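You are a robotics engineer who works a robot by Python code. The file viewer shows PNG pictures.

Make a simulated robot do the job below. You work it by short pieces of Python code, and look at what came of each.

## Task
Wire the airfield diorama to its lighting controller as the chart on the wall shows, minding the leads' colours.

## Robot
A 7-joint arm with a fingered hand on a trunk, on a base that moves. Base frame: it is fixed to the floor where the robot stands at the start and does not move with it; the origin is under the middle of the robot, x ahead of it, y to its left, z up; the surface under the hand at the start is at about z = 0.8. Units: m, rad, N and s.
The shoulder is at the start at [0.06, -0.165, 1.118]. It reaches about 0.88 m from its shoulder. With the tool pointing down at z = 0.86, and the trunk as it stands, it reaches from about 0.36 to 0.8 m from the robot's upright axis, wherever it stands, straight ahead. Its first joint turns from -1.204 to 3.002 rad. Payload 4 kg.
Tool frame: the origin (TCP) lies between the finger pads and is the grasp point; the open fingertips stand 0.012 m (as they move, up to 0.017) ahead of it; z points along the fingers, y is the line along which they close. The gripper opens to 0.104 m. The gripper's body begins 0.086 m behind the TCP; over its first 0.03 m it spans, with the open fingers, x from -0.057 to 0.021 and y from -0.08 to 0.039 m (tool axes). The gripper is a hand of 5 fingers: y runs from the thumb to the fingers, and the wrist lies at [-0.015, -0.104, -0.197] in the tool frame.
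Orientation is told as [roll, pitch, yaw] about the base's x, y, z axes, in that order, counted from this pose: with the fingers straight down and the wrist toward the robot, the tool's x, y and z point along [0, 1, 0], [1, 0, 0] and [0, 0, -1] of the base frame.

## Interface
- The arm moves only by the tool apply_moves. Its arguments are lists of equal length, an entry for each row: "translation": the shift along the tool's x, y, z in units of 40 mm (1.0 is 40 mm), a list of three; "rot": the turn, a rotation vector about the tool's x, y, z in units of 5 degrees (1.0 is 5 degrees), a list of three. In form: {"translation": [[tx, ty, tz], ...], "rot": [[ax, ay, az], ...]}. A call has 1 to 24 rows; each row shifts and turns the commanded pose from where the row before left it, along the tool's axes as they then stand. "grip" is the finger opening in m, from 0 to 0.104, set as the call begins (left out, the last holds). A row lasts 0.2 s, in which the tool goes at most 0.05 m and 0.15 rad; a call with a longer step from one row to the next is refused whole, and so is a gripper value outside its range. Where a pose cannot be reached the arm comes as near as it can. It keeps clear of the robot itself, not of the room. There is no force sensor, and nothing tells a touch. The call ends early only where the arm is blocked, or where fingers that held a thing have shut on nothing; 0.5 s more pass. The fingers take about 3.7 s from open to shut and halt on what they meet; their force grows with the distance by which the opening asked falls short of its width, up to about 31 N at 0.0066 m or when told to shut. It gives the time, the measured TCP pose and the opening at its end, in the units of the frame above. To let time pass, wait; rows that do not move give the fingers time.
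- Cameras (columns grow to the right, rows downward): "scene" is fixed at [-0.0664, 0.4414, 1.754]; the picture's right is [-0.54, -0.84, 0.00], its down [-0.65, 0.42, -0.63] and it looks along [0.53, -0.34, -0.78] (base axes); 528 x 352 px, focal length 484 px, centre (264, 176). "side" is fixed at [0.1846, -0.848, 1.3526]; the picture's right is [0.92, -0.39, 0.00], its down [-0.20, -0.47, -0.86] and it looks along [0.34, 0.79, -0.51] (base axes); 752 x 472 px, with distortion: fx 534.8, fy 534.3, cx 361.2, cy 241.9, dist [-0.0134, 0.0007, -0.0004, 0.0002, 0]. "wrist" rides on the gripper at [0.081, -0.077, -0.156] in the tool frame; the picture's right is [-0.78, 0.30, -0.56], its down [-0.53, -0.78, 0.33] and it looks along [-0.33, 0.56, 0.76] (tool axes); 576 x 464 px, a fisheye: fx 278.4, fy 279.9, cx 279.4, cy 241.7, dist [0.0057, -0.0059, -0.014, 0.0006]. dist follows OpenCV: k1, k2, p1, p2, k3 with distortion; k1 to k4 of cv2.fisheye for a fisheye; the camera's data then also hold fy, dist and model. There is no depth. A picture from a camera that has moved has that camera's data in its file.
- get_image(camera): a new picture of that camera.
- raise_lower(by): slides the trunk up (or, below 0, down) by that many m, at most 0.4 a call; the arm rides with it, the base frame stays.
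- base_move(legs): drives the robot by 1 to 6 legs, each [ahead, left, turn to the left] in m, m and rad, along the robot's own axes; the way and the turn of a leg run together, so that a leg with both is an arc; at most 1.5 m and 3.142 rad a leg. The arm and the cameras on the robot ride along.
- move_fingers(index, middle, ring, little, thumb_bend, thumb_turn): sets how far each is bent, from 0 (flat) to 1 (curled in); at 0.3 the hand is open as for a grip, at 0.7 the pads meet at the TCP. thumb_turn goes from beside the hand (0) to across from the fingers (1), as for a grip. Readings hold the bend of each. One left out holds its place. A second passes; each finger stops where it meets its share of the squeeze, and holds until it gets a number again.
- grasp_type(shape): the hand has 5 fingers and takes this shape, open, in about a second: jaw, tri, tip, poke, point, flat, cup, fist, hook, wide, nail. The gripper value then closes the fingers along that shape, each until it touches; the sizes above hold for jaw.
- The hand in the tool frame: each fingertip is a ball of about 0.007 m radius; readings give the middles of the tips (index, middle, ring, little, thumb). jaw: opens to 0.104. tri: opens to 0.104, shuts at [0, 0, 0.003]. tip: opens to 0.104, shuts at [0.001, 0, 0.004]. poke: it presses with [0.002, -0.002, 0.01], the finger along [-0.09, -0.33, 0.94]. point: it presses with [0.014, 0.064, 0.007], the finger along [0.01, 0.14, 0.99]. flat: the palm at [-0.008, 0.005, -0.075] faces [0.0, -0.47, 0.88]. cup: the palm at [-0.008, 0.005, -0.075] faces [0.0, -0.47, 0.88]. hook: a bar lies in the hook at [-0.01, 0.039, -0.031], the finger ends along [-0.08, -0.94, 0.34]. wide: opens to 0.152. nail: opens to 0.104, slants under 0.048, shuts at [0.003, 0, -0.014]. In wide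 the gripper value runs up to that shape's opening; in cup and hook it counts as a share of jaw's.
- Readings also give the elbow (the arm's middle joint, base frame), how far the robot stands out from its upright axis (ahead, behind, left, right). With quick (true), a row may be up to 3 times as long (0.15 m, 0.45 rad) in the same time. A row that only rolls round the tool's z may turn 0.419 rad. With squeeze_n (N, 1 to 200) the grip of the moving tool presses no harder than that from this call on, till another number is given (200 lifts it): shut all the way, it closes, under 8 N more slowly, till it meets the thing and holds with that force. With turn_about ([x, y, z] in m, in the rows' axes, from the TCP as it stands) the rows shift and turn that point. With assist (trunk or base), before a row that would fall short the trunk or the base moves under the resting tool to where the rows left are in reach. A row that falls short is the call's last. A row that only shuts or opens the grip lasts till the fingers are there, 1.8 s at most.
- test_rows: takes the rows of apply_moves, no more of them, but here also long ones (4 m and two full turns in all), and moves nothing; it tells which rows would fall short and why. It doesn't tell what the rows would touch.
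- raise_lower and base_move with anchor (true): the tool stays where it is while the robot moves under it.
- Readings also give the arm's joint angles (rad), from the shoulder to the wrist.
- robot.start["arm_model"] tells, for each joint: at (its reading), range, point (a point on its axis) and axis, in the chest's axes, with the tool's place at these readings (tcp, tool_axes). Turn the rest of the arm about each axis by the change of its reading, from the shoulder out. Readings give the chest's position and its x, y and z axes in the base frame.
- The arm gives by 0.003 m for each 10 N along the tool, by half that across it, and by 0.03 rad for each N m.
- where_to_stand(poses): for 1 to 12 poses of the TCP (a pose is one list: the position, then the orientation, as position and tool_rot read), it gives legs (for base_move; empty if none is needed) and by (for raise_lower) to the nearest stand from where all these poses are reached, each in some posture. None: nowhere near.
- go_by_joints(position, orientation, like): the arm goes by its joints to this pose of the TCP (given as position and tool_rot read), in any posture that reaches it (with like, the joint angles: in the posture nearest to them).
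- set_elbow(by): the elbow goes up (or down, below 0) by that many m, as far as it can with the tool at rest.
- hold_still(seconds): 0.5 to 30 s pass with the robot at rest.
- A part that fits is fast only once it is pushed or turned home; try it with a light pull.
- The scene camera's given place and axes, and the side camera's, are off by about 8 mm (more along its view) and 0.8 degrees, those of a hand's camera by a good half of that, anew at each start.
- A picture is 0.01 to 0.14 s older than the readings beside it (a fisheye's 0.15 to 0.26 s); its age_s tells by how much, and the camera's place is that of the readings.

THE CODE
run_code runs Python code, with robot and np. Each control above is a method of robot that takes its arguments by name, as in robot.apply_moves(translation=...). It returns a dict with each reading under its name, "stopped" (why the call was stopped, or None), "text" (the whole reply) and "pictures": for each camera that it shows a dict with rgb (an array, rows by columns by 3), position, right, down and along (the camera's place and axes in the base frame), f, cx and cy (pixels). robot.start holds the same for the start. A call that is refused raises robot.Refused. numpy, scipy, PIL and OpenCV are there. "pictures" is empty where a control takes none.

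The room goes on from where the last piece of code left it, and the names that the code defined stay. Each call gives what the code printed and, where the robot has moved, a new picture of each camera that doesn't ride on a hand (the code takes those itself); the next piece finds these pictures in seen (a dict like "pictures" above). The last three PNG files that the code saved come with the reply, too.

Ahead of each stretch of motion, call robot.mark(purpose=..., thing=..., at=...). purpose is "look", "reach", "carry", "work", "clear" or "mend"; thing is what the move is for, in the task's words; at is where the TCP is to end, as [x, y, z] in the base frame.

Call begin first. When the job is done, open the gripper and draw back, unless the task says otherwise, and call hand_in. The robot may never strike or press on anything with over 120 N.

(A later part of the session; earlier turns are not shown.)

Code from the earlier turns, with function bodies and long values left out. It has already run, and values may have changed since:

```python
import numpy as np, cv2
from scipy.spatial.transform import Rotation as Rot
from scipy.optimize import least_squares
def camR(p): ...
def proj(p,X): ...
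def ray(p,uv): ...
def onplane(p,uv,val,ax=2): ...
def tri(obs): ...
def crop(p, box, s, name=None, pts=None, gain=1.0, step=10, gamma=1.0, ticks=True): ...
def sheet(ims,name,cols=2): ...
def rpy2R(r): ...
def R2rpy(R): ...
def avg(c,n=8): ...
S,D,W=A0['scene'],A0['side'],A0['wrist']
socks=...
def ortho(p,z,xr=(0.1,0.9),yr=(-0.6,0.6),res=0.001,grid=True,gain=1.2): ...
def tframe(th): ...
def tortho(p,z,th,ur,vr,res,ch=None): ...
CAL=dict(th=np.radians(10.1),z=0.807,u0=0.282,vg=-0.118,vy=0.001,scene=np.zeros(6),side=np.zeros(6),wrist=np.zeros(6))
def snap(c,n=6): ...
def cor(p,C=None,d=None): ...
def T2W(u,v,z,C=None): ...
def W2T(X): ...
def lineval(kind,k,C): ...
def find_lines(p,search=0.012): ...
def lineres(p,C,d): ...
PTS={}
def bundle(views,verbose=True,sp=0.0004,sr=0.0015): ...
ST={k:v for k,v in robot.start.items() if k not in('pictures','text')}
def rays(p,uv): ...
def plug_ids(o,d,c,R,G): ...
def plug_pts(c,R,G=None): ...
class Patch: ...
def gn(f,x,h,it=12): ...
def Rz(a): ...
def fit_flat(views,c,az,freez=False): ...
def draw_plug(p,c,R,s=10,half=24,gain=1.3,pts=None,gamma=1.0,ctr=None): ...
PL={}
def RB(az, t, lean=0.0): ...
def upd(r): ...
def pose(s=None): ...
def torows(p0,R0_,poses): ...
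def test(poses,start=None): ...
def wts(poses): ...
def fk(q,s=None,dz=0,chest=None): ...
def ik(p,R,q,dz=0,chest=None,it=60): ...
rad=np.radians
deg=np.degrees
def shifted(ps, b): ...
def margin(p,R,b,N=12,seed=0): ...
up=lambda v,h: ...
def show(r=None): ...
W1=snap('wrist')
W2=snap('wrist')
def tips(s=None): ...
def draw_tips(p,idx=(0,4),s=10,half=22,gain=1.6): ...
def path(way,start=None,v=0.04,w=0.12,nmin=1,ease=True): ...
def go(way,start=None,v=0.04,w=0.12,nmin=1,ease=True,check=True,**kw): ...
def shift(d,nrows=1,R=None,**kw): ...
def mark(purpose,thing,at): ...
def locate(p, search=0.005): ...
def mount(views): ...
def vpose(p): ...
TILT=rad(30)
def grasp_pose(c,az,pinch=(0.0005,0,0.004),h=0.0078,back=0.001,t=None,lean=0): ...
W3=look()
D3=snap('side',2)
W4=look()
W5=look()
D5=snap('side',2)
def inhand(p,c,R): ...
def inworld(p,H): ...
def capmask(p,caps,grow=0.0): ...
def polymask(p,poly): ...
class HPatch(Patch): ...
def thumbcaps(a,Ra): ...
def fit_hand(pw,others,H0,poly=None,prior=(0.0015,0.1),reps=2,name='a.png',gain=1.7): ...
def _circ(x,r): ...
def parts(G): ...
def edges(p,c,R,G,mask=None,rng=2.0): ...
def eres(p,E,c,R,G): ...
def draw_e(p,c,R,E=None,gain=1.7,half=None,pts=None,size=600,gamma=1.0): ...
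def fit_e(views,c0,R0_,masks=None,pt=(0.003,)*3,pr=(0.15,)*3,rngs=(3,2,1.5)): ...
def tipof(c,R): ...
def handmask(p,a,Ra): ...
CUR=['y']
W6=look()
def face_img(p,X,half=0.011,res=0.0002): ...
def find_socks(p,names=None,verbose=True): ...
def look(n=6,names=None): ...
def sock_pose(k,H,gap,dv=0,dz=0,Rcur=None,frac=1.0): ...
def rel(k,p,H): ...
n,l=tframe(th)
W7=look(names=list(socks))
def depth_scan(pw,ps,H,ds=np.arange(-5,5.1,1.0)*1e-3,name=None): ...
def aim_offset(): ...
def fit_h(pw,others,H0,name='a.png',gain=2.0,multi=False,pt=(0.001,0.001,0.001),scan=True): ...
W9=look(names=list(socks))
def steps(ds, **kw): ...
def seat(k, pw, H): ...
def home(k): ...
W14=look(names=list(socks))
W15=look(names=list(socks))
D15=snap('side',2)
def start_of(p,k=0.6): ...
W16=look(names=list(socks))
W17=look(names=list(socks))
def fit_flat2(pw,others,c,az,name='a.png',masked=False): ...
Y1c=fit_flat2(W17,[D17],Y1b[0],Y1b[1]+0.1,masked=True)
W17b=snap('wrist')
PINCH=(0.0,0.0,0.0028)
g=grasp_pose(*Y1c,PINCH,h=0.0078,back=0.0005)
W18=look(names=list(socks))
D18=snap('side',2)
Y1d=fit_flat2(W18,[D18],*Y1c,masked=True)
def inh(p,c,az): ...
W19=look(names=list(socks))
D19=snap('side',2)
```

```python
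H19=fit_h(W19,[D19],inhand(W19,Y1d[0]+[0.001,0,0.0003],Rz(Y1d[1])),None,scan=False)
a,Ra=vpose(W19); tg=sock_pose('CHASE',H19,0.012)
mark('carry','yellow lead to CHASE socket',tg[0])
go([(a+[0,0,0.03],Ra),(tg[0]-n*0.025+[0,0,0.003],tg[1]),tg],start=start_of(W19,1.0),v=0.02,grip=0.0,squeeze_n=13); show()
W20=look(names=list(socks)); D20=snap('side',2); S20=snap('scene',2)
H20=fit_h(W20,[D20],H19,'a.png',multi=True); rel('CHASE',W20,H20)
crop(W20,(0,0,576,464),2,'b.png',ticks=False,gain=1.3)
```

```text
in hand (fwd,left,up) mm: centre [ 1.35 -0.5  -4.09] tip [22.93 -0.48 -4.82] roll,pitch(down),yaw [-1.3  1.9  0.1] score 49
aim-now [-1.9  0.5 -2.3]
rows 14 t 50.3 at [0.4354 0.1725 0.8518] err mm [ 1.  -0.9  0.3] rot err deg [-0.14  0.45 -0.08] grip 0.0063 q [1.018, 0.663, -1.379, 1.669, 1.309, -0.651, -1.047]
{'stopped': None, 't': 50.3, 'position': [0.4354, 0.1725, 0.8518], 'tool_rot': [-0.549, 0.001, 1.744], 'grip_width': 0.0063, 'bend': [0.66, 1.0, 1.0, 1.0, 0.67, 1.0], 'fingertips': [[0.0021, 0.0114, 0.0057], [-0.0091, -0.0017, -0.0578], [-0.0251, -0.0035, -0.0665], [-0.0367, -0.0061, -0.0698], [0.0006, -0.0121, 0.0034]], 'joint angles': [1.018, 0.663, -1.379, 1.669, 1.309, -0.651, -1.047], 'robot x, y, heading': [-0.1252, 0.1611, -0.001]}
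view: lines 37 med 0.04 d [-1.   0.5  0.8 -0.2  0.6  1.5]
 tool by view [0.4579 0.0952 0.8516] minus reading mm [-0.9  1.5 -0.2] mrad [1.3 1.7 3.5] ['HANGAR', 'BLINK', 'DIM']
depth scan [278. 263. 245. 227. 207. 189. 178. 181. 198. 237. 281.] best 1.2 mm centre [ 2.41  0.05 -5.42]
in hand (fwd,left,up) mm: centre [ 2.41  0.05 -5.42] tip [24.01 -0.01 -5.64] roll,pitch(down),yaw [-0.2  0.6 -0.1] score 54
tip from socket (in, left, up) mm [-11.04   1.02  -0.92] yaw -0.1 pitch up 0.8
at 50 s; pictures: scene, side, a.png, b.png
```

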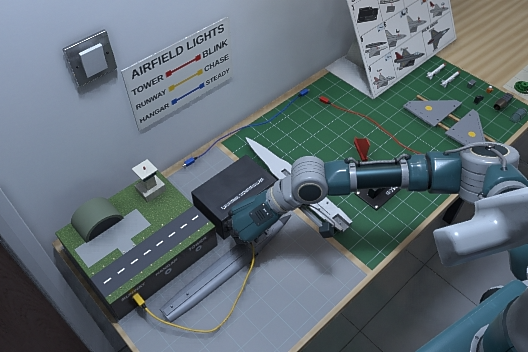

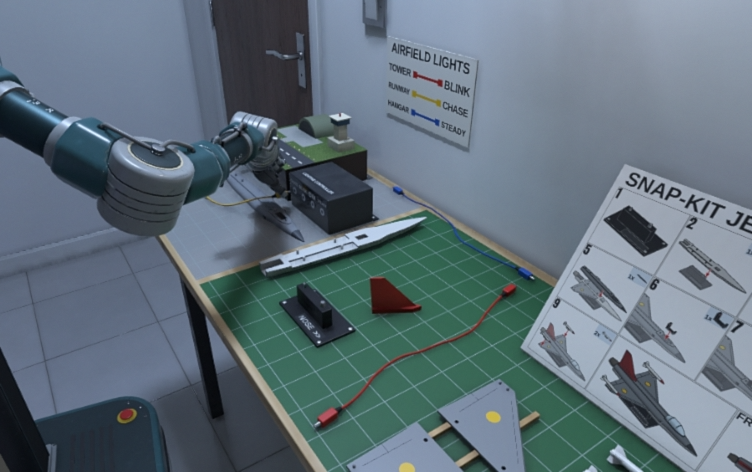

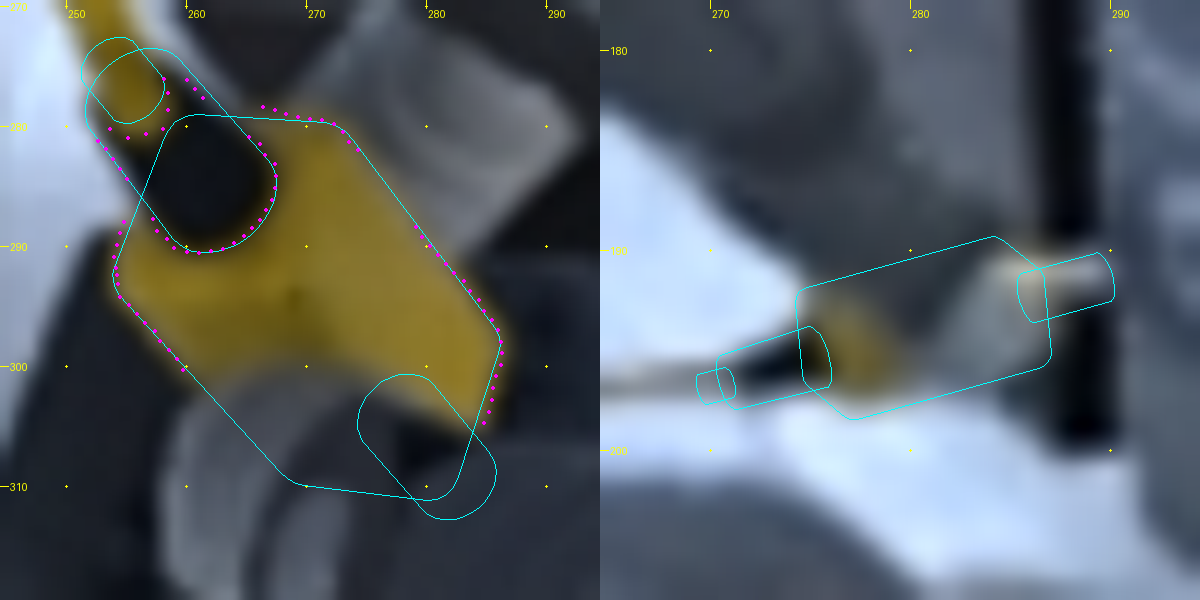

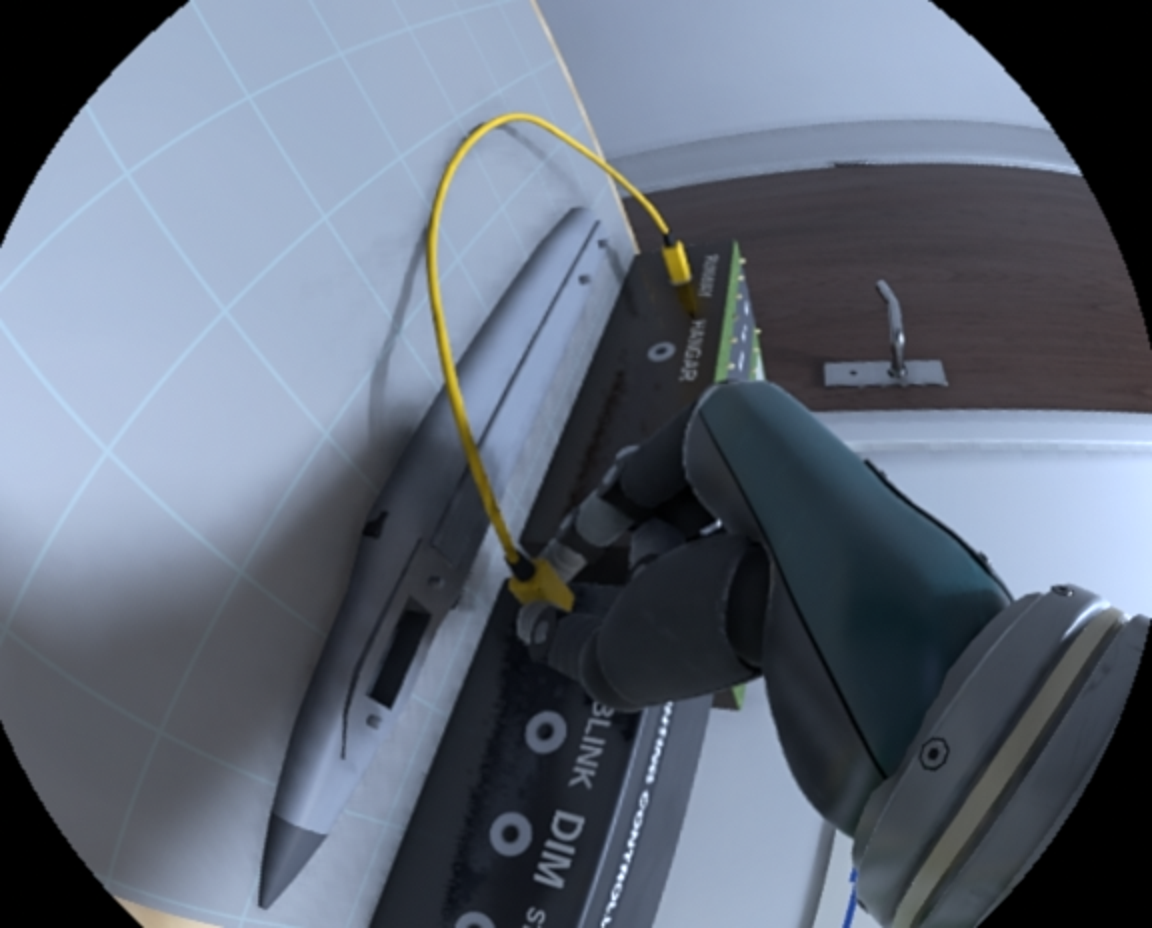

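```python
find_socks(W6,verbose=False)
def refine_socks(views):
    for k in socks:
        vs=[p for p in views if k in p.get('pts',{})]
        PTS[k]=least_squares(lambda X:np.concatenate([(proj(cor(p),X)[0]-p['pts'][k]) for p in vs]),PTS[k],x_scale=0.001).x
        print(k,len(vs),W2T(PTS[k]))
refine_socks([S,D,W6,W7,W9,W15,W18,W20]); locate(W20)
H20=(H20[0]*0.7+H19[0]*0.3+RB(0,TILT).T@np.array([0,0,-0.0002]),H20[1]); d=rel('CHASE',W20,H20)
o=W2T(aim_offset()).mean(0)*1000; print('aim-now',o)
e=-d-0.6*o; mark('carry','yellow lead to CHASE socket',pose()[0]+n*0.009)
f_=(e[0]-2.0)/3
steps([(f_,e[1]*.6,e[2]*.6),(f_,e[1]*.4,e[2]*.4),(f_,0,0)])
W21=look(names=list(socks)); D21=snap('side',2)
H21=fit_h(W21,[D21],H20,'a.png'); rel('CHASE',W21,H21); rel('CHASE',W21,H20)
```

```text
RUNWAY 3 [0.4931 0.3453 0.8471]
HANGAR 8 [0.4928 0.2649 0.8473]
TOWER 5 [0.4931 0.185  0.8472]
CHASE 3 [0.4928 0.0939 0.8474]
BLINK 3 [0.4932 0.0542 0.8472]
DIM 3 [0.4932 0.0141 0.8472]
STEADY 2 [ 0.493  -0.0258  0.8474]
view: lines 37 med 0.04 d [-1.1  0.4  0.8 -0.   0.5  1.5]
tip from socket (in, left, up) mm [-11.12   1.16  -0.71] yaw -0.1 pitch up 0.8
aim-now [-1.2264  1.3839  0.1171]
asked [ 9.8518 -1.9931  0.6422] moved [ 7.6  0.1 -0.5] rot [-0.549, 0.001, 1.744] grip 0.0063 tips [0.0021, 0.0114, 0.0057] [0.0006, -0.0121, 0.0034] None aim-now [ 1.  -0.6  1.2]
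view: lines 35 med 0.05 d [-0.6  0.1  0.2 -0.   2.   1.4]
 tool by view [0.4668 0.0932 0.8516] minus reading mm [ 0.3 -0.6  0.3] mrad [0.9 1.  2.5] ['HANGAR', 'TOWER', 'BLINK', 'DIM']
depth scan [229. 229. 231. 233. 238. 246. 260. 270. 281. 295. 312.] best -4.9 mm centre [-1.59 -2.05 -2.69]
in hand (fwd,left,up) mm: centre [-1.59 -2.05 -2.69] tip [20.01 -1.99 -2.93] roll,pitch(down),yaw [-5.5  0.6  0.2] score 50
tip from socket (in, left, up) mm [-6.   -2.73  1.72] yaw 0.2 pitch up 0.8
tip from socket (in, left, up) mm [-2.26 -0.91 -0.7 ] yaw -0.1 pitch up 0.8
at 51 s; pictures: scene, side, a.png
```

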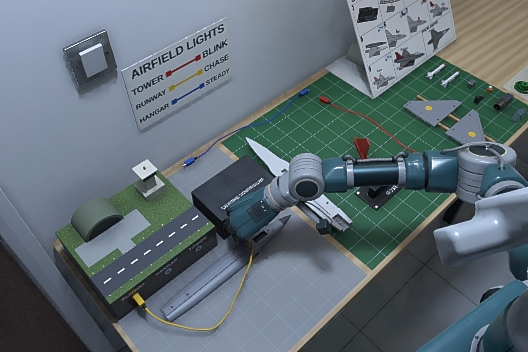

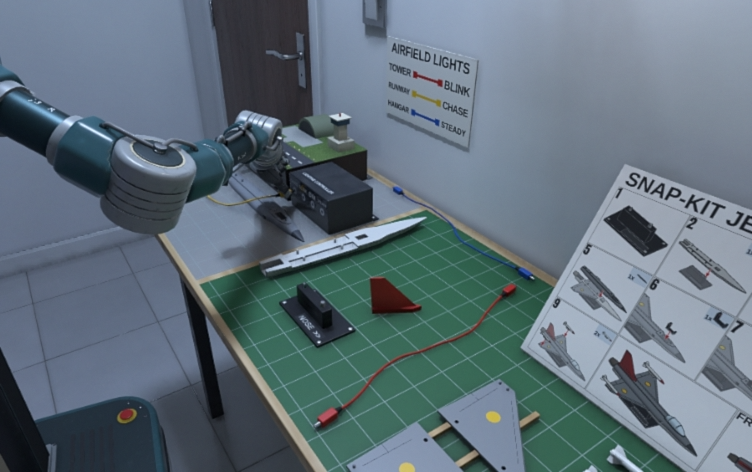

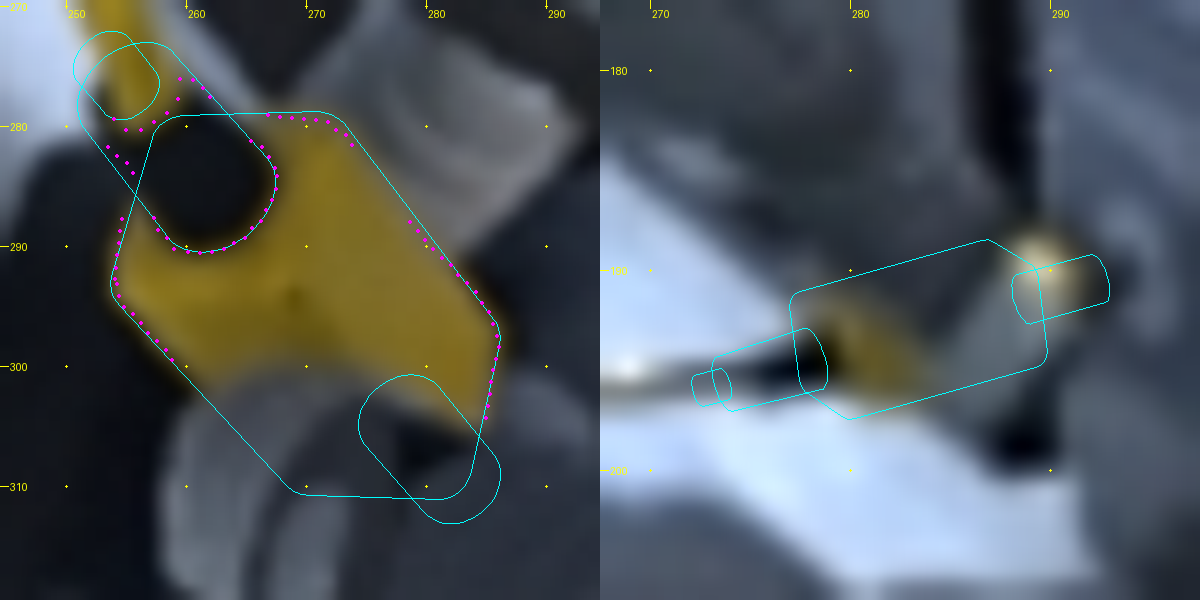

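```python
def check_in(k,H0,name='a.png',side=True):
    pw=look(names=list(socks)); Hn=fit_h(pw,[],H0,None,scan=False); d=rel(k,pw,Hn); Hs=seat(k,pw,Hn)
    if name:
        ims=[draw_e(pw,*inworld(pw,Hs),gain=2.2),draw_e(pw,*home(k),gain=2.2)]
        if side: pd=snap('side',2); ims.append(draw_e(pd,*home(k),gain=2.2))
        sheet(ims,name,len(ims))
    return pw,Hn,Hs,d
mark('work','yellow plug into CHASE socket',pose()[0]+n*0.013)
steps([(0.6,1.0,0.2),(1.2,0.1,0),(1.6,0,0),(1.8,0,0),(1.8,0,0)],grip=0.0,squeeze_n=15)
W22,H22,Hs,d=check_in('CHASE',H20,'a.png')
turn=deg(np.arccos(H22[1][:,0]@H20[1][:,0])); print('turn',turn)
if d[0]>2.5 and turn<4:
    steps([(2,0,0),(2,-0.4,-0.2),(2,-0.5,-0.2),(2,-0.5,-0.2),(2,-0.5,-0.2),(1.5,-0.3,0)])
    W23,H23,Hs,d=check_in('CHASE',H22,'b.png')
```

```text
asked [7.  1.1 0.2] moved [6.3 1.3 1.8] rot [-0.548, 0.001, 1.746] grip 0.007 tips [0.001, 0.0099, 0.0048] [0.0014, -0.0113, 0.0034] None aim-now [ 1.9 -0.8  0. ]
view: lines 32 med 0.05 d [0.3 0.3 0.6 0.  2.3 0.1]
 tool by view [0.4726 0.0941 0.853 ] minus reading mm [-0.2 -1.  -0.1] mrad [0.7 1.1 1.3] ['HANGAR', 'TOWER', 'BLINK', 'DIM']
in hand (fwd,left,up) mm: centre [ 1.41  0.13 -5.34] tip [22.95  0.29 -6.98] roll,pitch(down),yaw [-2.   4.3  0.4] score 49
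tip from socket (in, left, up) mm [ 2.9   0.54 -0.87] yaw 0.5 pitch up -3.0
if on the axis: gap of body to face 7.0 mm, off axis [0.06 0.05] depth change -1.2
turn 3.8145729477680135
asked [11.5 -2.2 -0.8] moved [ 8.5 -1.  -0.9] rot [-0.544, -0.002, 1.751] grip 0.006 tips [0.001, 0.0099, 0.0048] [0.0036, -0.0098, 0.0032] None aim-now [ 4.7 -1.8 -0.1]
view: lines 29 med 0.04 d [-0.3 -0.1 -0.2  0.3 -0.7  0.8]
 tool by view [0.4811 0.0946 0.8524] minus reading mm [-0.1  0.5  0.2] mrad [-0.6  0.9 -0. ] ['HANGAR', 'TOWER', 'BLINK', 'DIM']
in hand (fwd,left,up) mm: centre [ 0.09  0.51 -5.6 ] tip [21.62 -0.98 -6.43] roll,pitch(down),yaw [ 1.9  2.2 -3.9] score 48
tip from socket (in, left, up) mm [10.03 -0.18 -1.02] yaw -3.7 pitch up -1.1
if on the axis: gap of body to face 0.1 mm, off axis [-0.26 -0.2 ] depth change -1.4
at 54 s; pictures: scene, side, a.png, b.png
```

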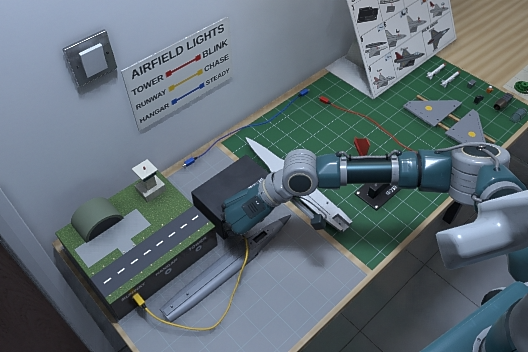

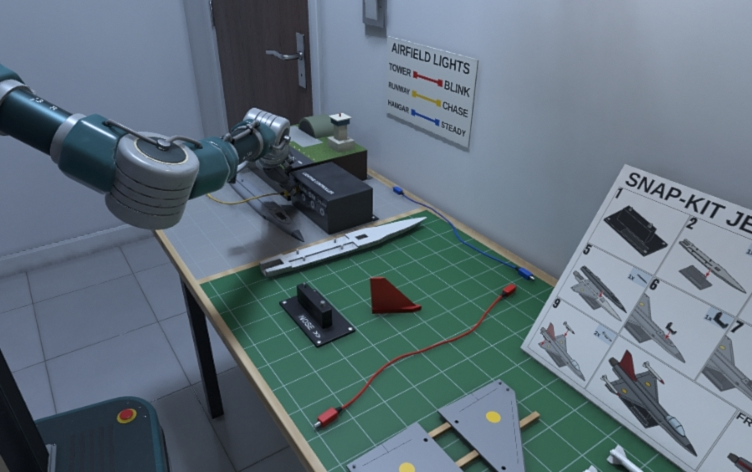

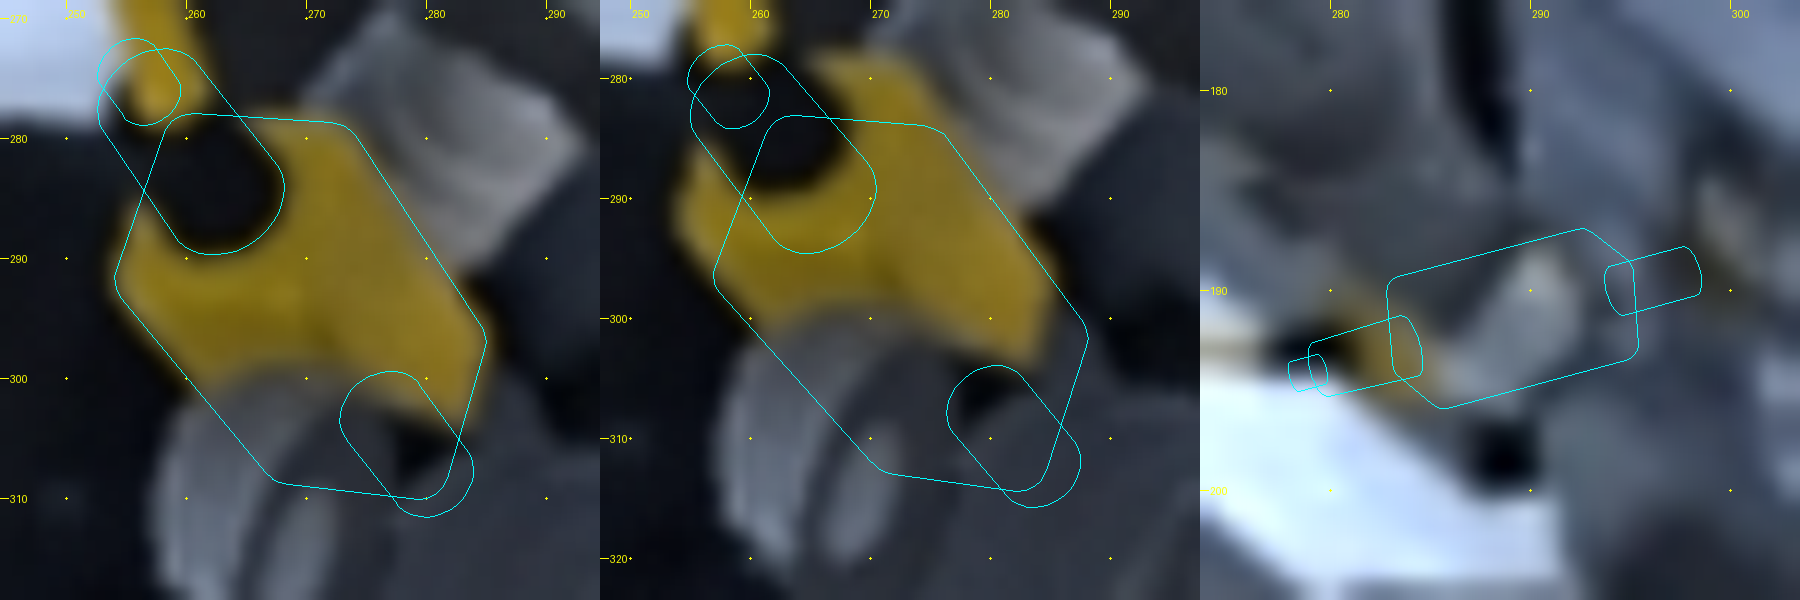

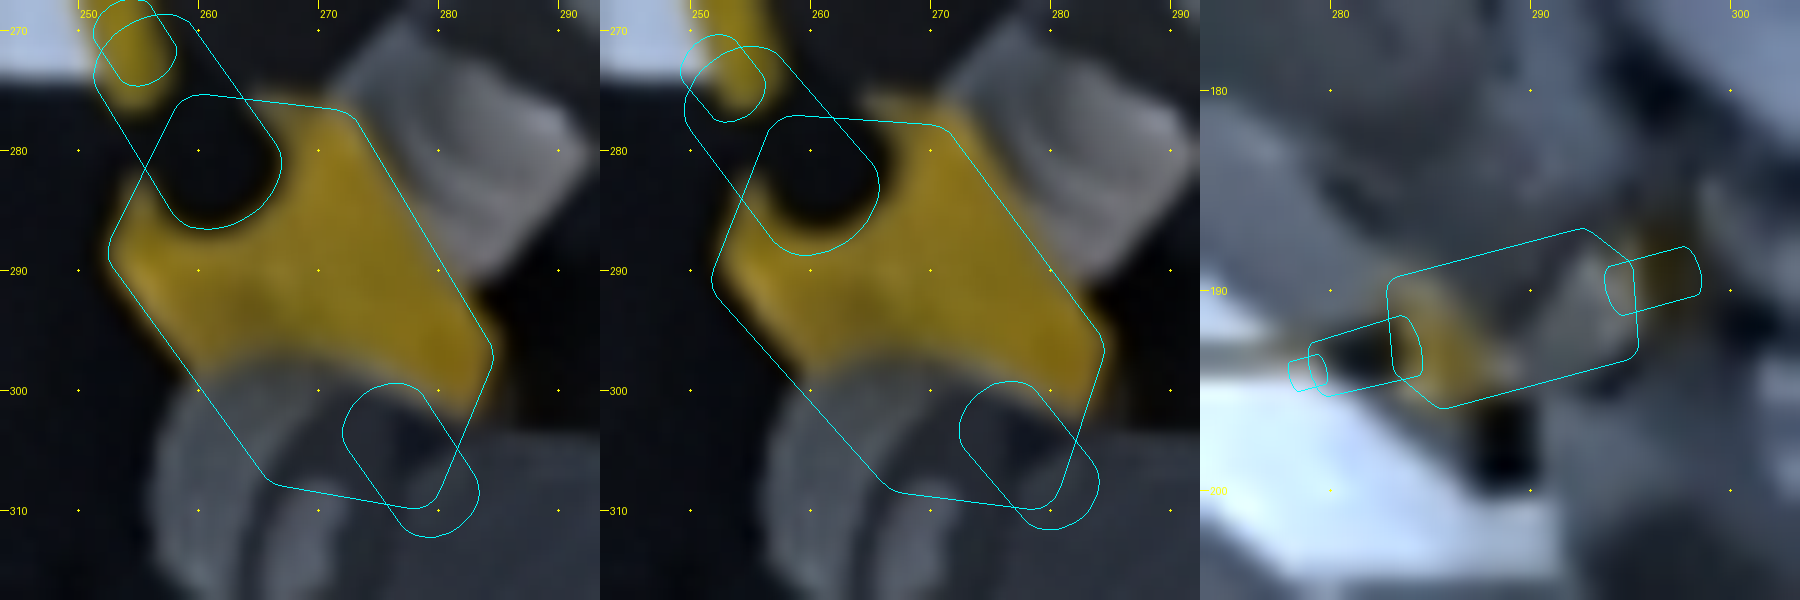

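```python
mark('work','light pull on yellow plug in CHASE',pose()[0]-n*0.003)
steps([(-3,0.6,-0.2),(-3,0.5,-0.2),(-2,0.2,0),(-1.3,0,0),(-1.0,0,0)])
W24,H24,Hs,d=check_in('CHASE',Hs,'a.png')
S24=snap('scene',2); D24=snap('side',2)
sheet([crop(S,(40,150,230,320),4,ticks=False),crop(S24,(40,150,230,320),4,ticks=False)],'b.png')
```

```text
asked [-10.3   1.3  -0.4] moved [-2.9 -0.1 -1.9] rot [-0.549, -0.003, 1.747] grip 0.006 tips [0.0011, 0.0107, 0.0038] [0.0003, -0.0104, 0.0026] None aim-now [-2.5 -0.3  1.6]
view: lines 29 med 0.05 d [ 1.3  0.1 -0.3 -0.1  2.5  0.9]
 tool by view [0.4792 0.0936 0.8516] minus reading mm [ 0.8 -0.5  1.3] mrad [-1.  -0.7  0.5] ['HANGAR', 'TOWER', 'BLINK', 'DIM']
in hand (fwd,left,up) mm: centre [ 0.05 -0.19 -3.84] tip [21.61  0.3  -4.92] roll,pitch(down),yaw [-2.3  2.8  1.3] score 48
tip from socket (in, left, up) mm [ 8.05 -0.02 -0.21] yaw 1.3 pitch up -1.4
if on the axis: gap of body to face 0.8 mm, off axis [-0.13 -0.1 ] depth change 0.1
at 55 s; pictures: scene, side, a.png, b.png
```

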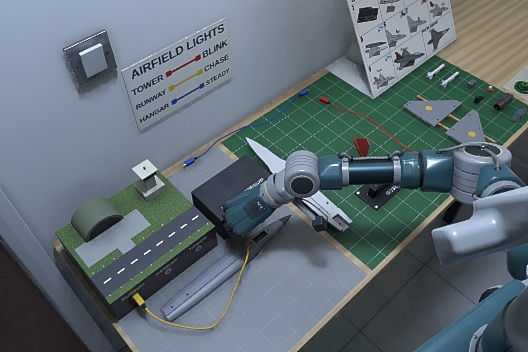

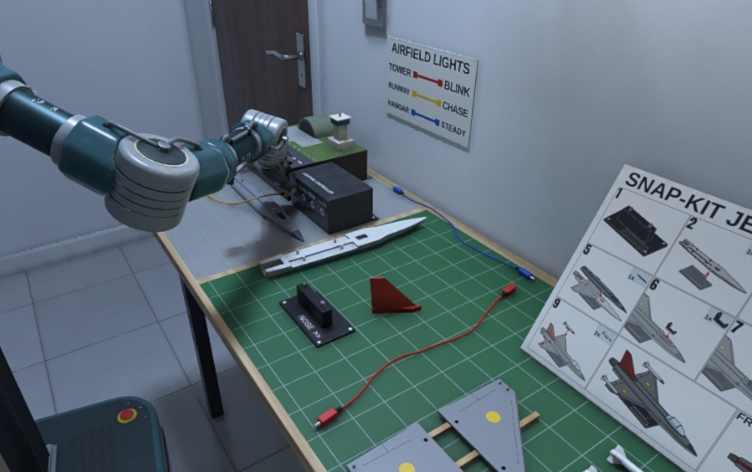

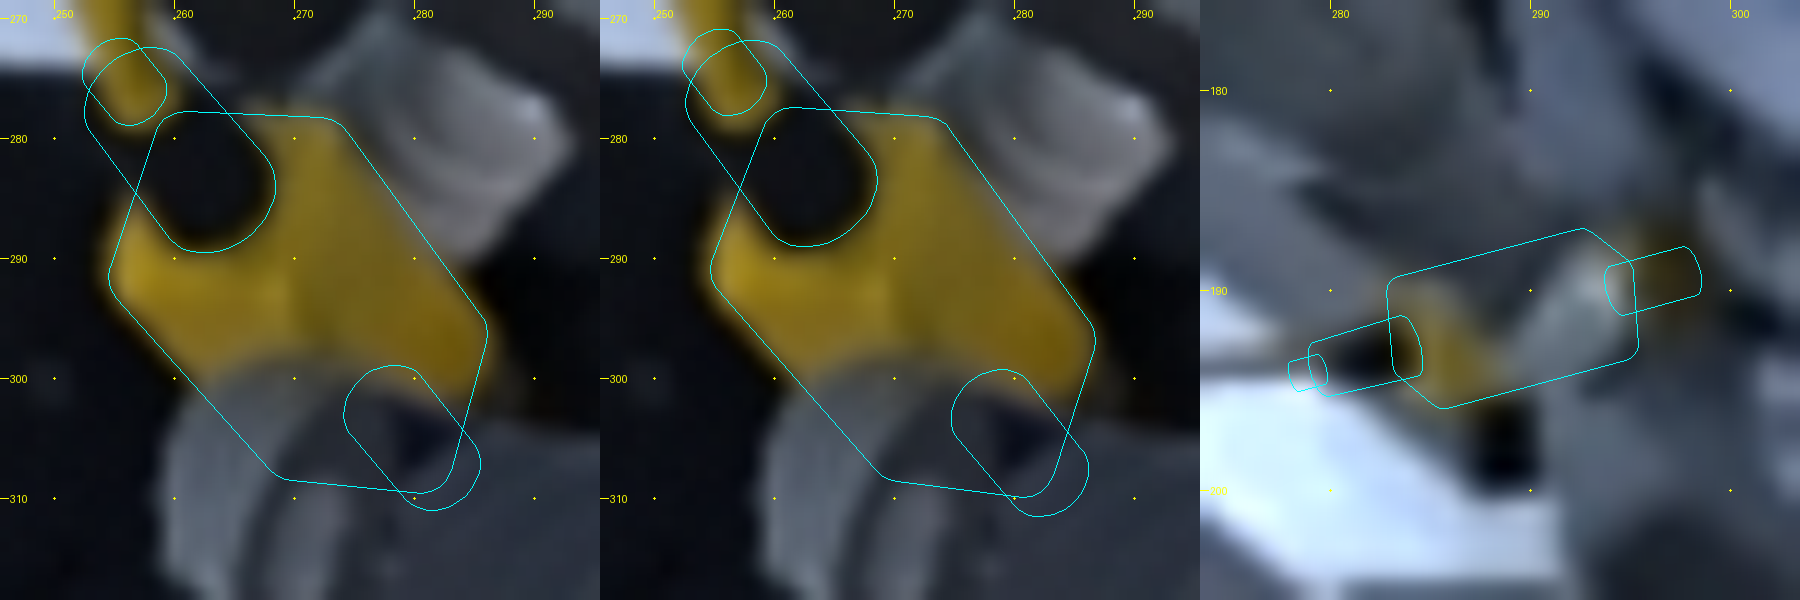

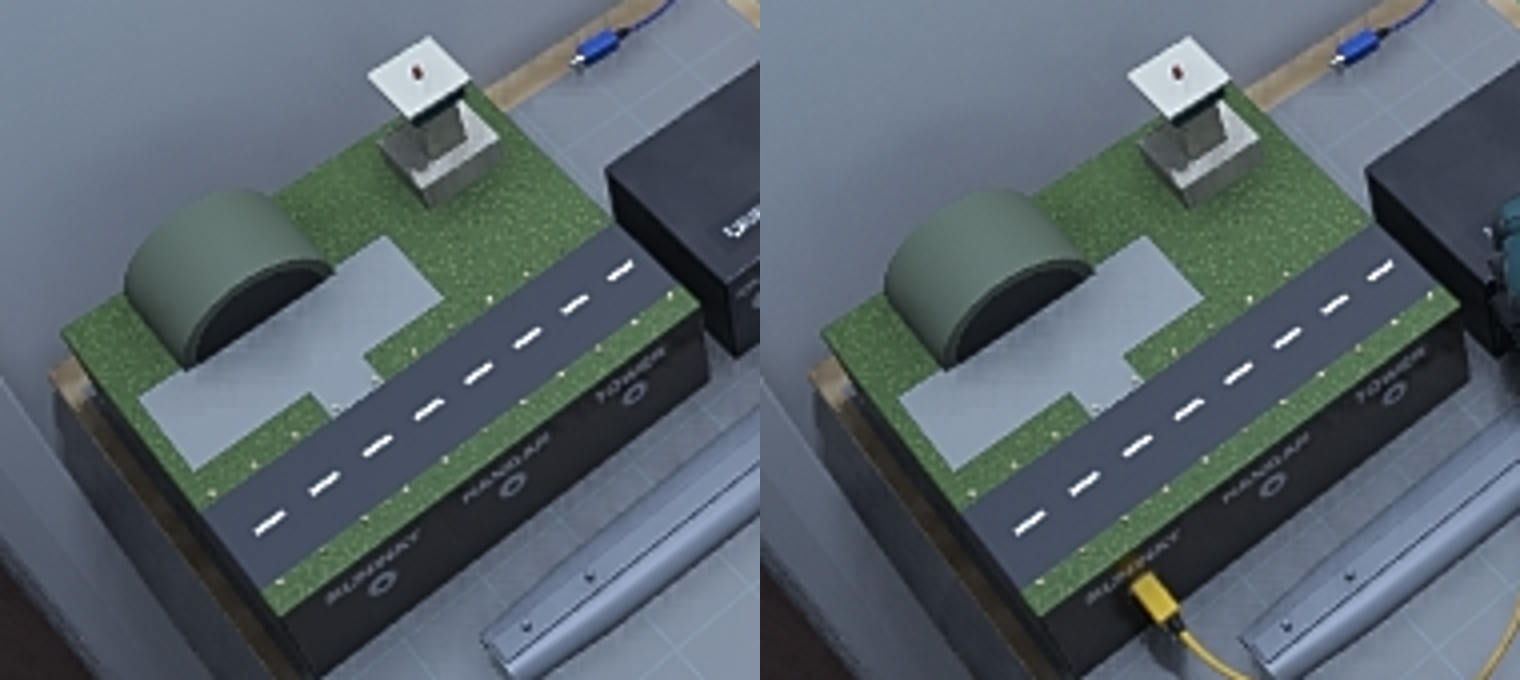

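```python
def intool(p,uv,x,pw=None):
    a,Ra=vpose(pw or p); o,d=ray(cor(p),uv); o=Ra.T@(o-a); d=Ra.T@d; return o+d*(x-o[0])/d[0]
for x in (0.009,0.011,0.013): print(x,'PIP',intool(W15,(310,228),x),'DIP',intool(W15,(290,250),x-0.002))
# planes y=const of the tool drawn in the end-on side picture
a,Ra=vpose(W5); pts=[a+Ra@np.array([x,y,z]) for x in(0.0,) for y in(0.035,0.045) for z in np.arange(-0.1,0.001,0.01)]
a3,R3=vpose(W3); pts3=[a3+R3@np.array([x,y,z]) for x in(0.0,) for y in(0.035,0.045) for z in np.arange(-0.1,0.001,0.01)]
a4,R4=vpose(W15); pts4=[a4+R4@np.array([x,y,z]) for x in(0.0,) for y in(0.035,0.045) for z in np.arange(-0.1,0.001,0.01)]
sheet([crop(D5,(215,135,315,245),6,pts=proj(cor(D5),pts),gain=2),crop(D3,(245,250,345,360),6,pts=proj(cor(D3),pts3),gain=2),crop(D15,(205,135,280,217),8,pts=proj(cor(D15),pts4),gain=2)],'a.png',3)
for a_,b_,c_ in [((364/3-.33,210/3-.33),(1163/3-.33,108/3-.33),(595/3-.33,160/3-.33)),((683/3-.33,52/3-.33),(1433/3-.33,181/3-.33),(1117/3-.33,499/3-.33))]:
    X,e=tri([(cor(S),a_),(cor(D),b_),(cor(W),c_)]); print('chart',W2T(X),e)
for k in('b1','b2','r1','r2'):
    X=PL[k][0].copy(); X[2]=CAL['z']+0.006; PL[k]=fit_flat([S,D]+([W1] if k!='r1' else [W2]),X,PL[k][1]); print(k,PL[k][0],W2T(PL[k][0]),deg(PL[k][1]))
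crop(W1,(0,0,576,464),2,'b.png',ticks=False)
g=grasp_pose(PL['b2'][0],PL['b2'][1],PINCH,h=0.0083,lean=rad(3)); print(g[1][:,2],g[1][:,1])
print(wts([g,(np.array([0.68,-0.02,1.3]),RB(rad(-50),TILT))]))
for b in [(0.17,-0.12),(0.2,-0.14)]:
    sh=np.array([b[0],b[1],0]); seq=[(np.array([0.44,0.16,0.97]),pose()[1])]+[(p_-sh,R_) for p_,R_ in [(np.array([0.7,-0.2,0.93]),g[1]),g,(np.array([0.73,-0.19,1.0]),g[1]),(np.array([0.66,0.0,1.31]),RB(rad(-55),TILT))]]
    print(b,test(seq).split('\n')[0])
```

```text
0.009 PIP [ 0.009   0.0367 -0.0326] DIP [ 0.007   0.0283 -0.0119]
0.011 PIP [ 0.011   0.0335 -0.0361] DIP [ 0.009   0.0255 -0.0159]
0.013 PIP [ 0.013   0.0304 -0.0396] DIP [ 0.011   0.0226 -0.0198]
chart [0.7603 0.1287 1.1376] [0.0013320779325032104, 0.0009209769171417724, 0.000686761206886309]
chart [ 0.7617 -0.1482  1.1357] [0.0023009554225760036, 0.0002558942382377952, 0.0022434573921047054]
b1 [0.7138 0.1613 0.8084] [0.731  0.034  0.8084] 95.76648030515565
b2 [ 0.7678 -0.2396  0.8084] [ 0.7141 -0.3701  0.8084] -83.3941195376914
r1 [ 0.329  -0.4033  0.8084] [ 0.2535 -0.4547  0.8084] 201.57397484248898
r2 [ 0.7099 -0.2699  0.8084] [ 0.6518 -0.3898  0.8084] 19.737357184866468
[ 0.1025 -0.4915 -0.8648] [0.992  0.1149 0.0523]
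legs: [[0.3, -0.075, 0.0]]
by: 0.0
(0.17, -0.12) every row is in reach
(0.2, -0.14) every row is in reach
at 55 s; pictures: scene, side, a.png, b.png
```

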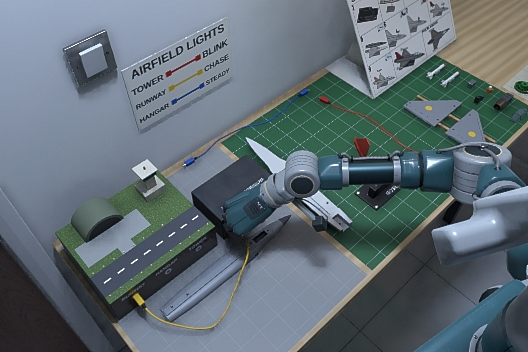

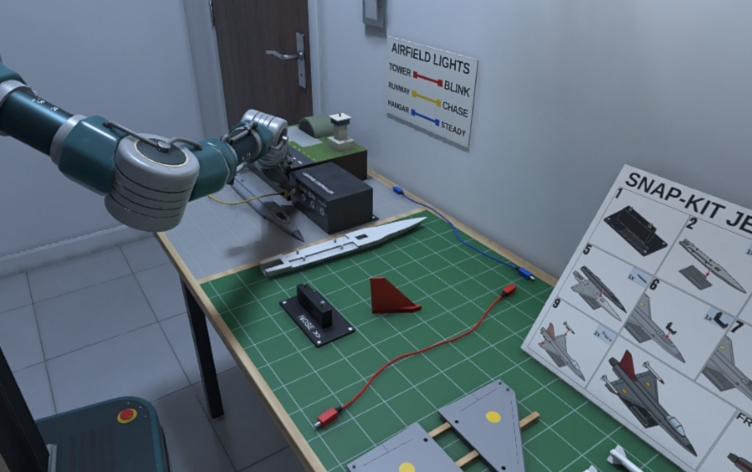

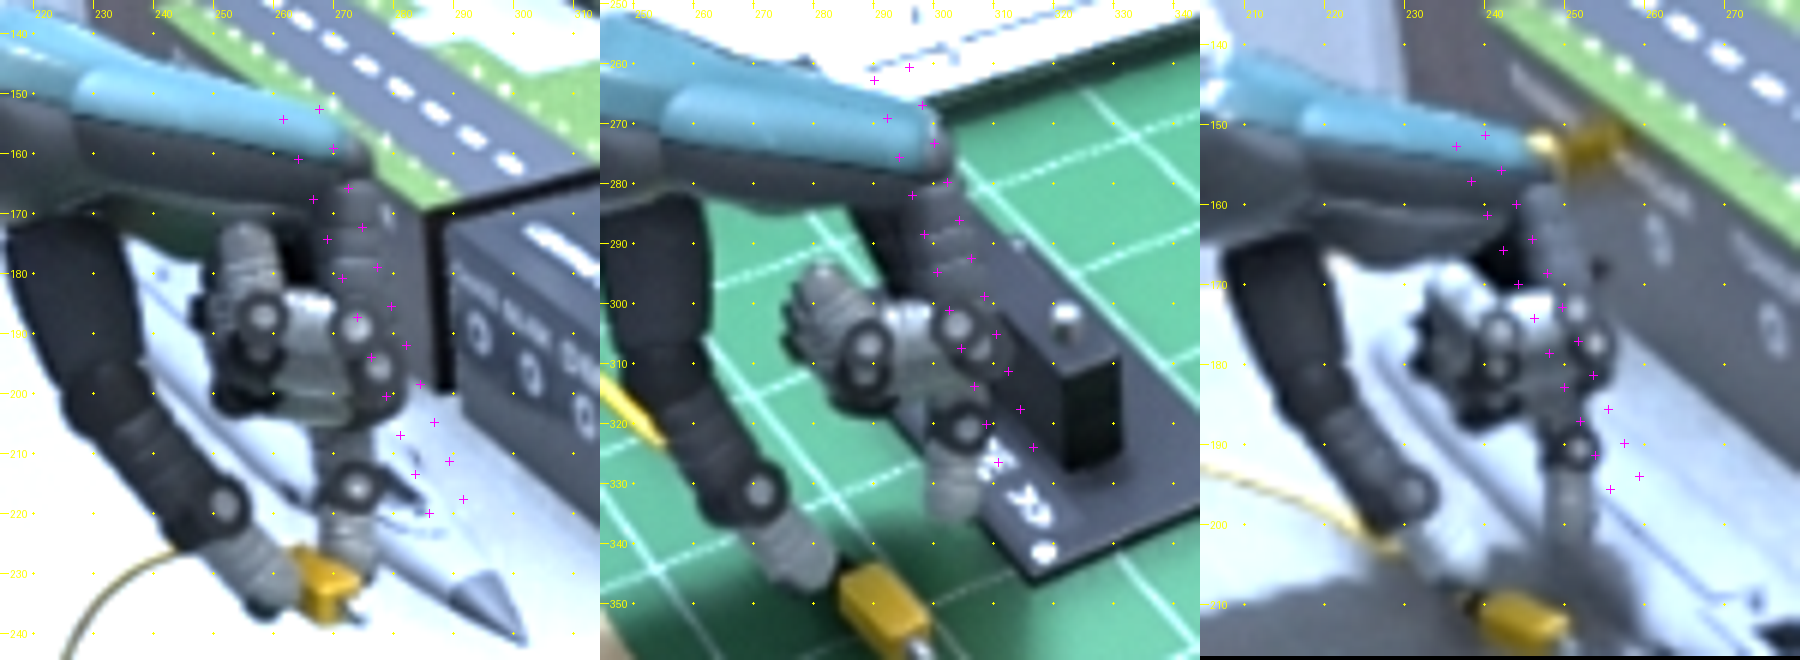

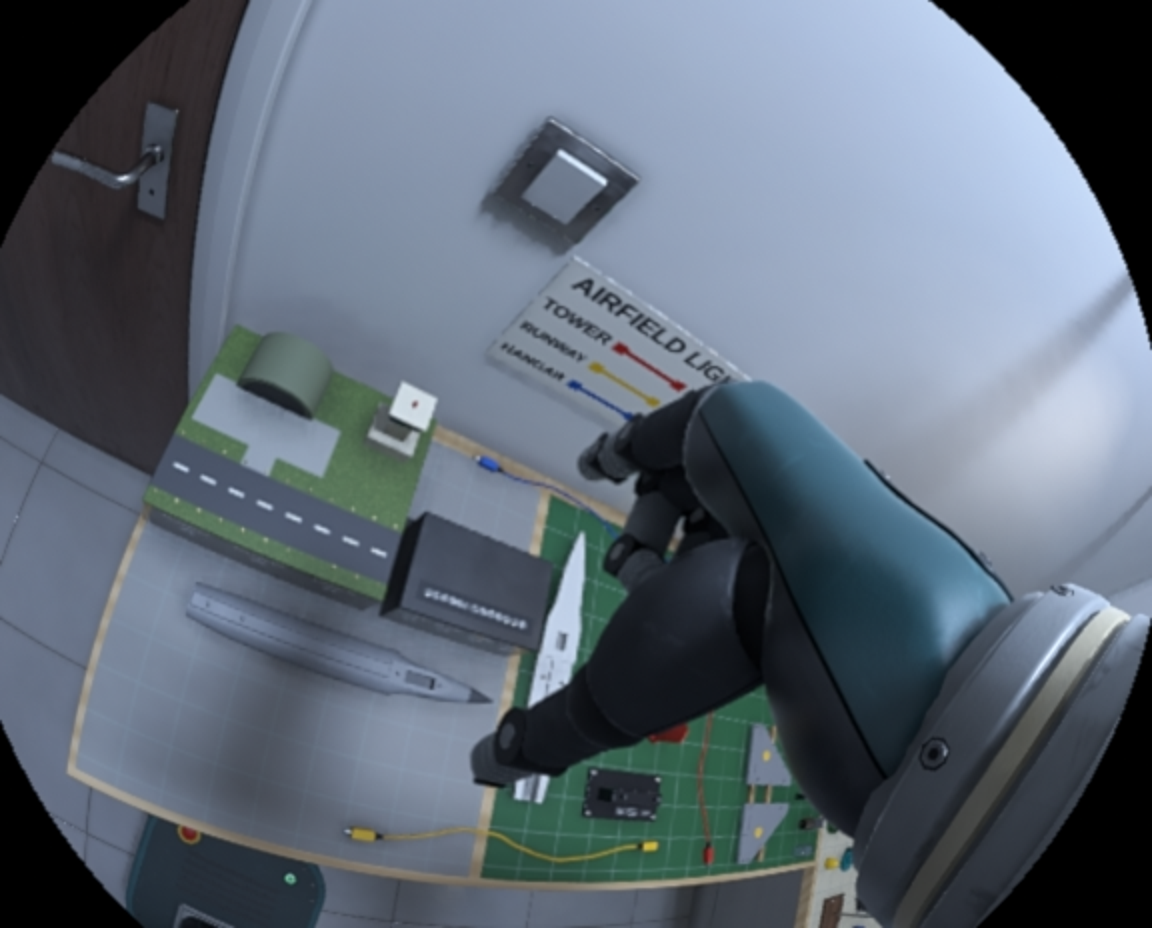

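```python
print('cabinet foot',onplane(cor(W1),(346,455),0))
mark('clear','yellow plug in CHASE',pose()[0]-n*0.006+[0,0,0.035])
steps([(0,0,0)],grip=0.023)
p0,R0c=pose(); CUR[0]='b'
g=grasp_pose(PL['b2'][0],PL['b2'][1],PINCH,h=0.0083,lean=rad(3)); g=(g[0]-n*0.002,g[1])
mark('reach','blue lead, first plug',g[0])
go([(p0-n*0.008+[0,0,0.035],R0c),(np.array([0.43,0.01,0.95]),RB(rad(-45),TILT))],v=0.035)
r=upd(robot.base_move(legs=[[0.2,-0.17,0.0]])); show()
assert not r['stopped']
go([(g[0]-n*0.035+[0,0,0.07],g[1]),(g[0]-n*0.01+[0,0,0.025],g[1])],v=0.03)
W25=look(); D25=snap('side',2); S25=snap('scene',2)
B2=fit_flat2(W25,[D25],PL['b2'][0],PL['b2'][1]); inh(W25,*B2); show()
sheet([draw_e(p,*home(k),gain=1.6) for k in('RUNWAY','CHASE') for p in(S25,D25)],'b.png',2)
```

```text
cabinet foot [ 0.1217 -1.3735  0.    ]
asked [0 0 0] moved [-3.1 -1.7  0.8] rot [-0.549, 0.0, 1.744] grip 0.0248 tips [-0.0004, 0.0194, 0.0033] [0.0009, -0.0187, 0.0025] None aim-now [ 0.4  0.9 -0.2]
rows 11 t 59.5 at [0.4315 0.012  0.9497] err mm [ 1.5  2.  -0.3] rot err deg [-0.18 -0.02  0.26] grip 0.025 q [0.97, 0.927, -1.133, 2.065, 0.604, -1.154, 0.173]
{'stopped': None, 't': 61.8, 'position': [0.6292, -0.1609, 0.9497], 'tool_rot': [-0.524, 0.001, 0.787], 'grip_width': 0.025, 'bend': [0.6, 0.93, 0.95, 0.96, 0.6, 1.0], 'fingertips': [[-0.0004, 0.0194, 0.0033], [-0.0076, -0.0034, -0.0481], [-0.0249, -0.0068, -0.0553], [-0.0357, -0.0072, -0.0624], [0.0009, -0.0187, 0.0025]], 'joint angles': [0.97, 0.927, -1.134, 2.063, 0.604, -1.154, 0.171], 'robot x, y, heading': [0.0712, -0.0059, -0.009]}
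rows 9 t 64.6 at [ 0.7555 -0.2404  0.8405] err mm [-0.1 -1.1  2.3] rot err deg [-0.18 -0.17 -0.03] grip 0.025 q [0.925, 0.581, -1.131, 1.349, 0.222, -1.178, 0.583]
view: lines 24 med 0.04 d [ 1.3  0.4 -1.1  1.8 -3.2  0.8]
 tool by view [ 0.7044 -0.368   0.8402] minus reading mm [ 2.6  0.7 -0.3] mrad [ 1.  -2.1  1.2] []
plug [ 0.7692 -0.2387  0.8084] -81.8 score 79
plug in hand (fwd,left,up) [  0.7   9.4 -32.4] yaw [-3.3  0.2  1.6]
{'stopped': None, 't': 64.6, 'position': [0.7555, -0.2404, 0.8405], 'tool_rot': [-0.527, -0.055, 0.115], 'grip_width': 0.025, 'bend': [0.6, 0.93, 0.95, 0.96, 0.6, 1.0], 'fingertips': [[-0.0004, 0.0194, 0.0033], [-0.0076, -0.0034, -0.0481], [-0.0249, -0.0068, -0.0553], [-0.0357, -0.0072, -0.0624], [0.0009, -0.0187, 0.0025]], 'joint angles': [0.925, 0.581, -1.131, 1.349, 0.222, -1.178, 0.583], 'robot x, y, heading': [0.0715, -0.0061, -0.009]}
at 65 s; pictures: scene, side, a.png, b.png
```

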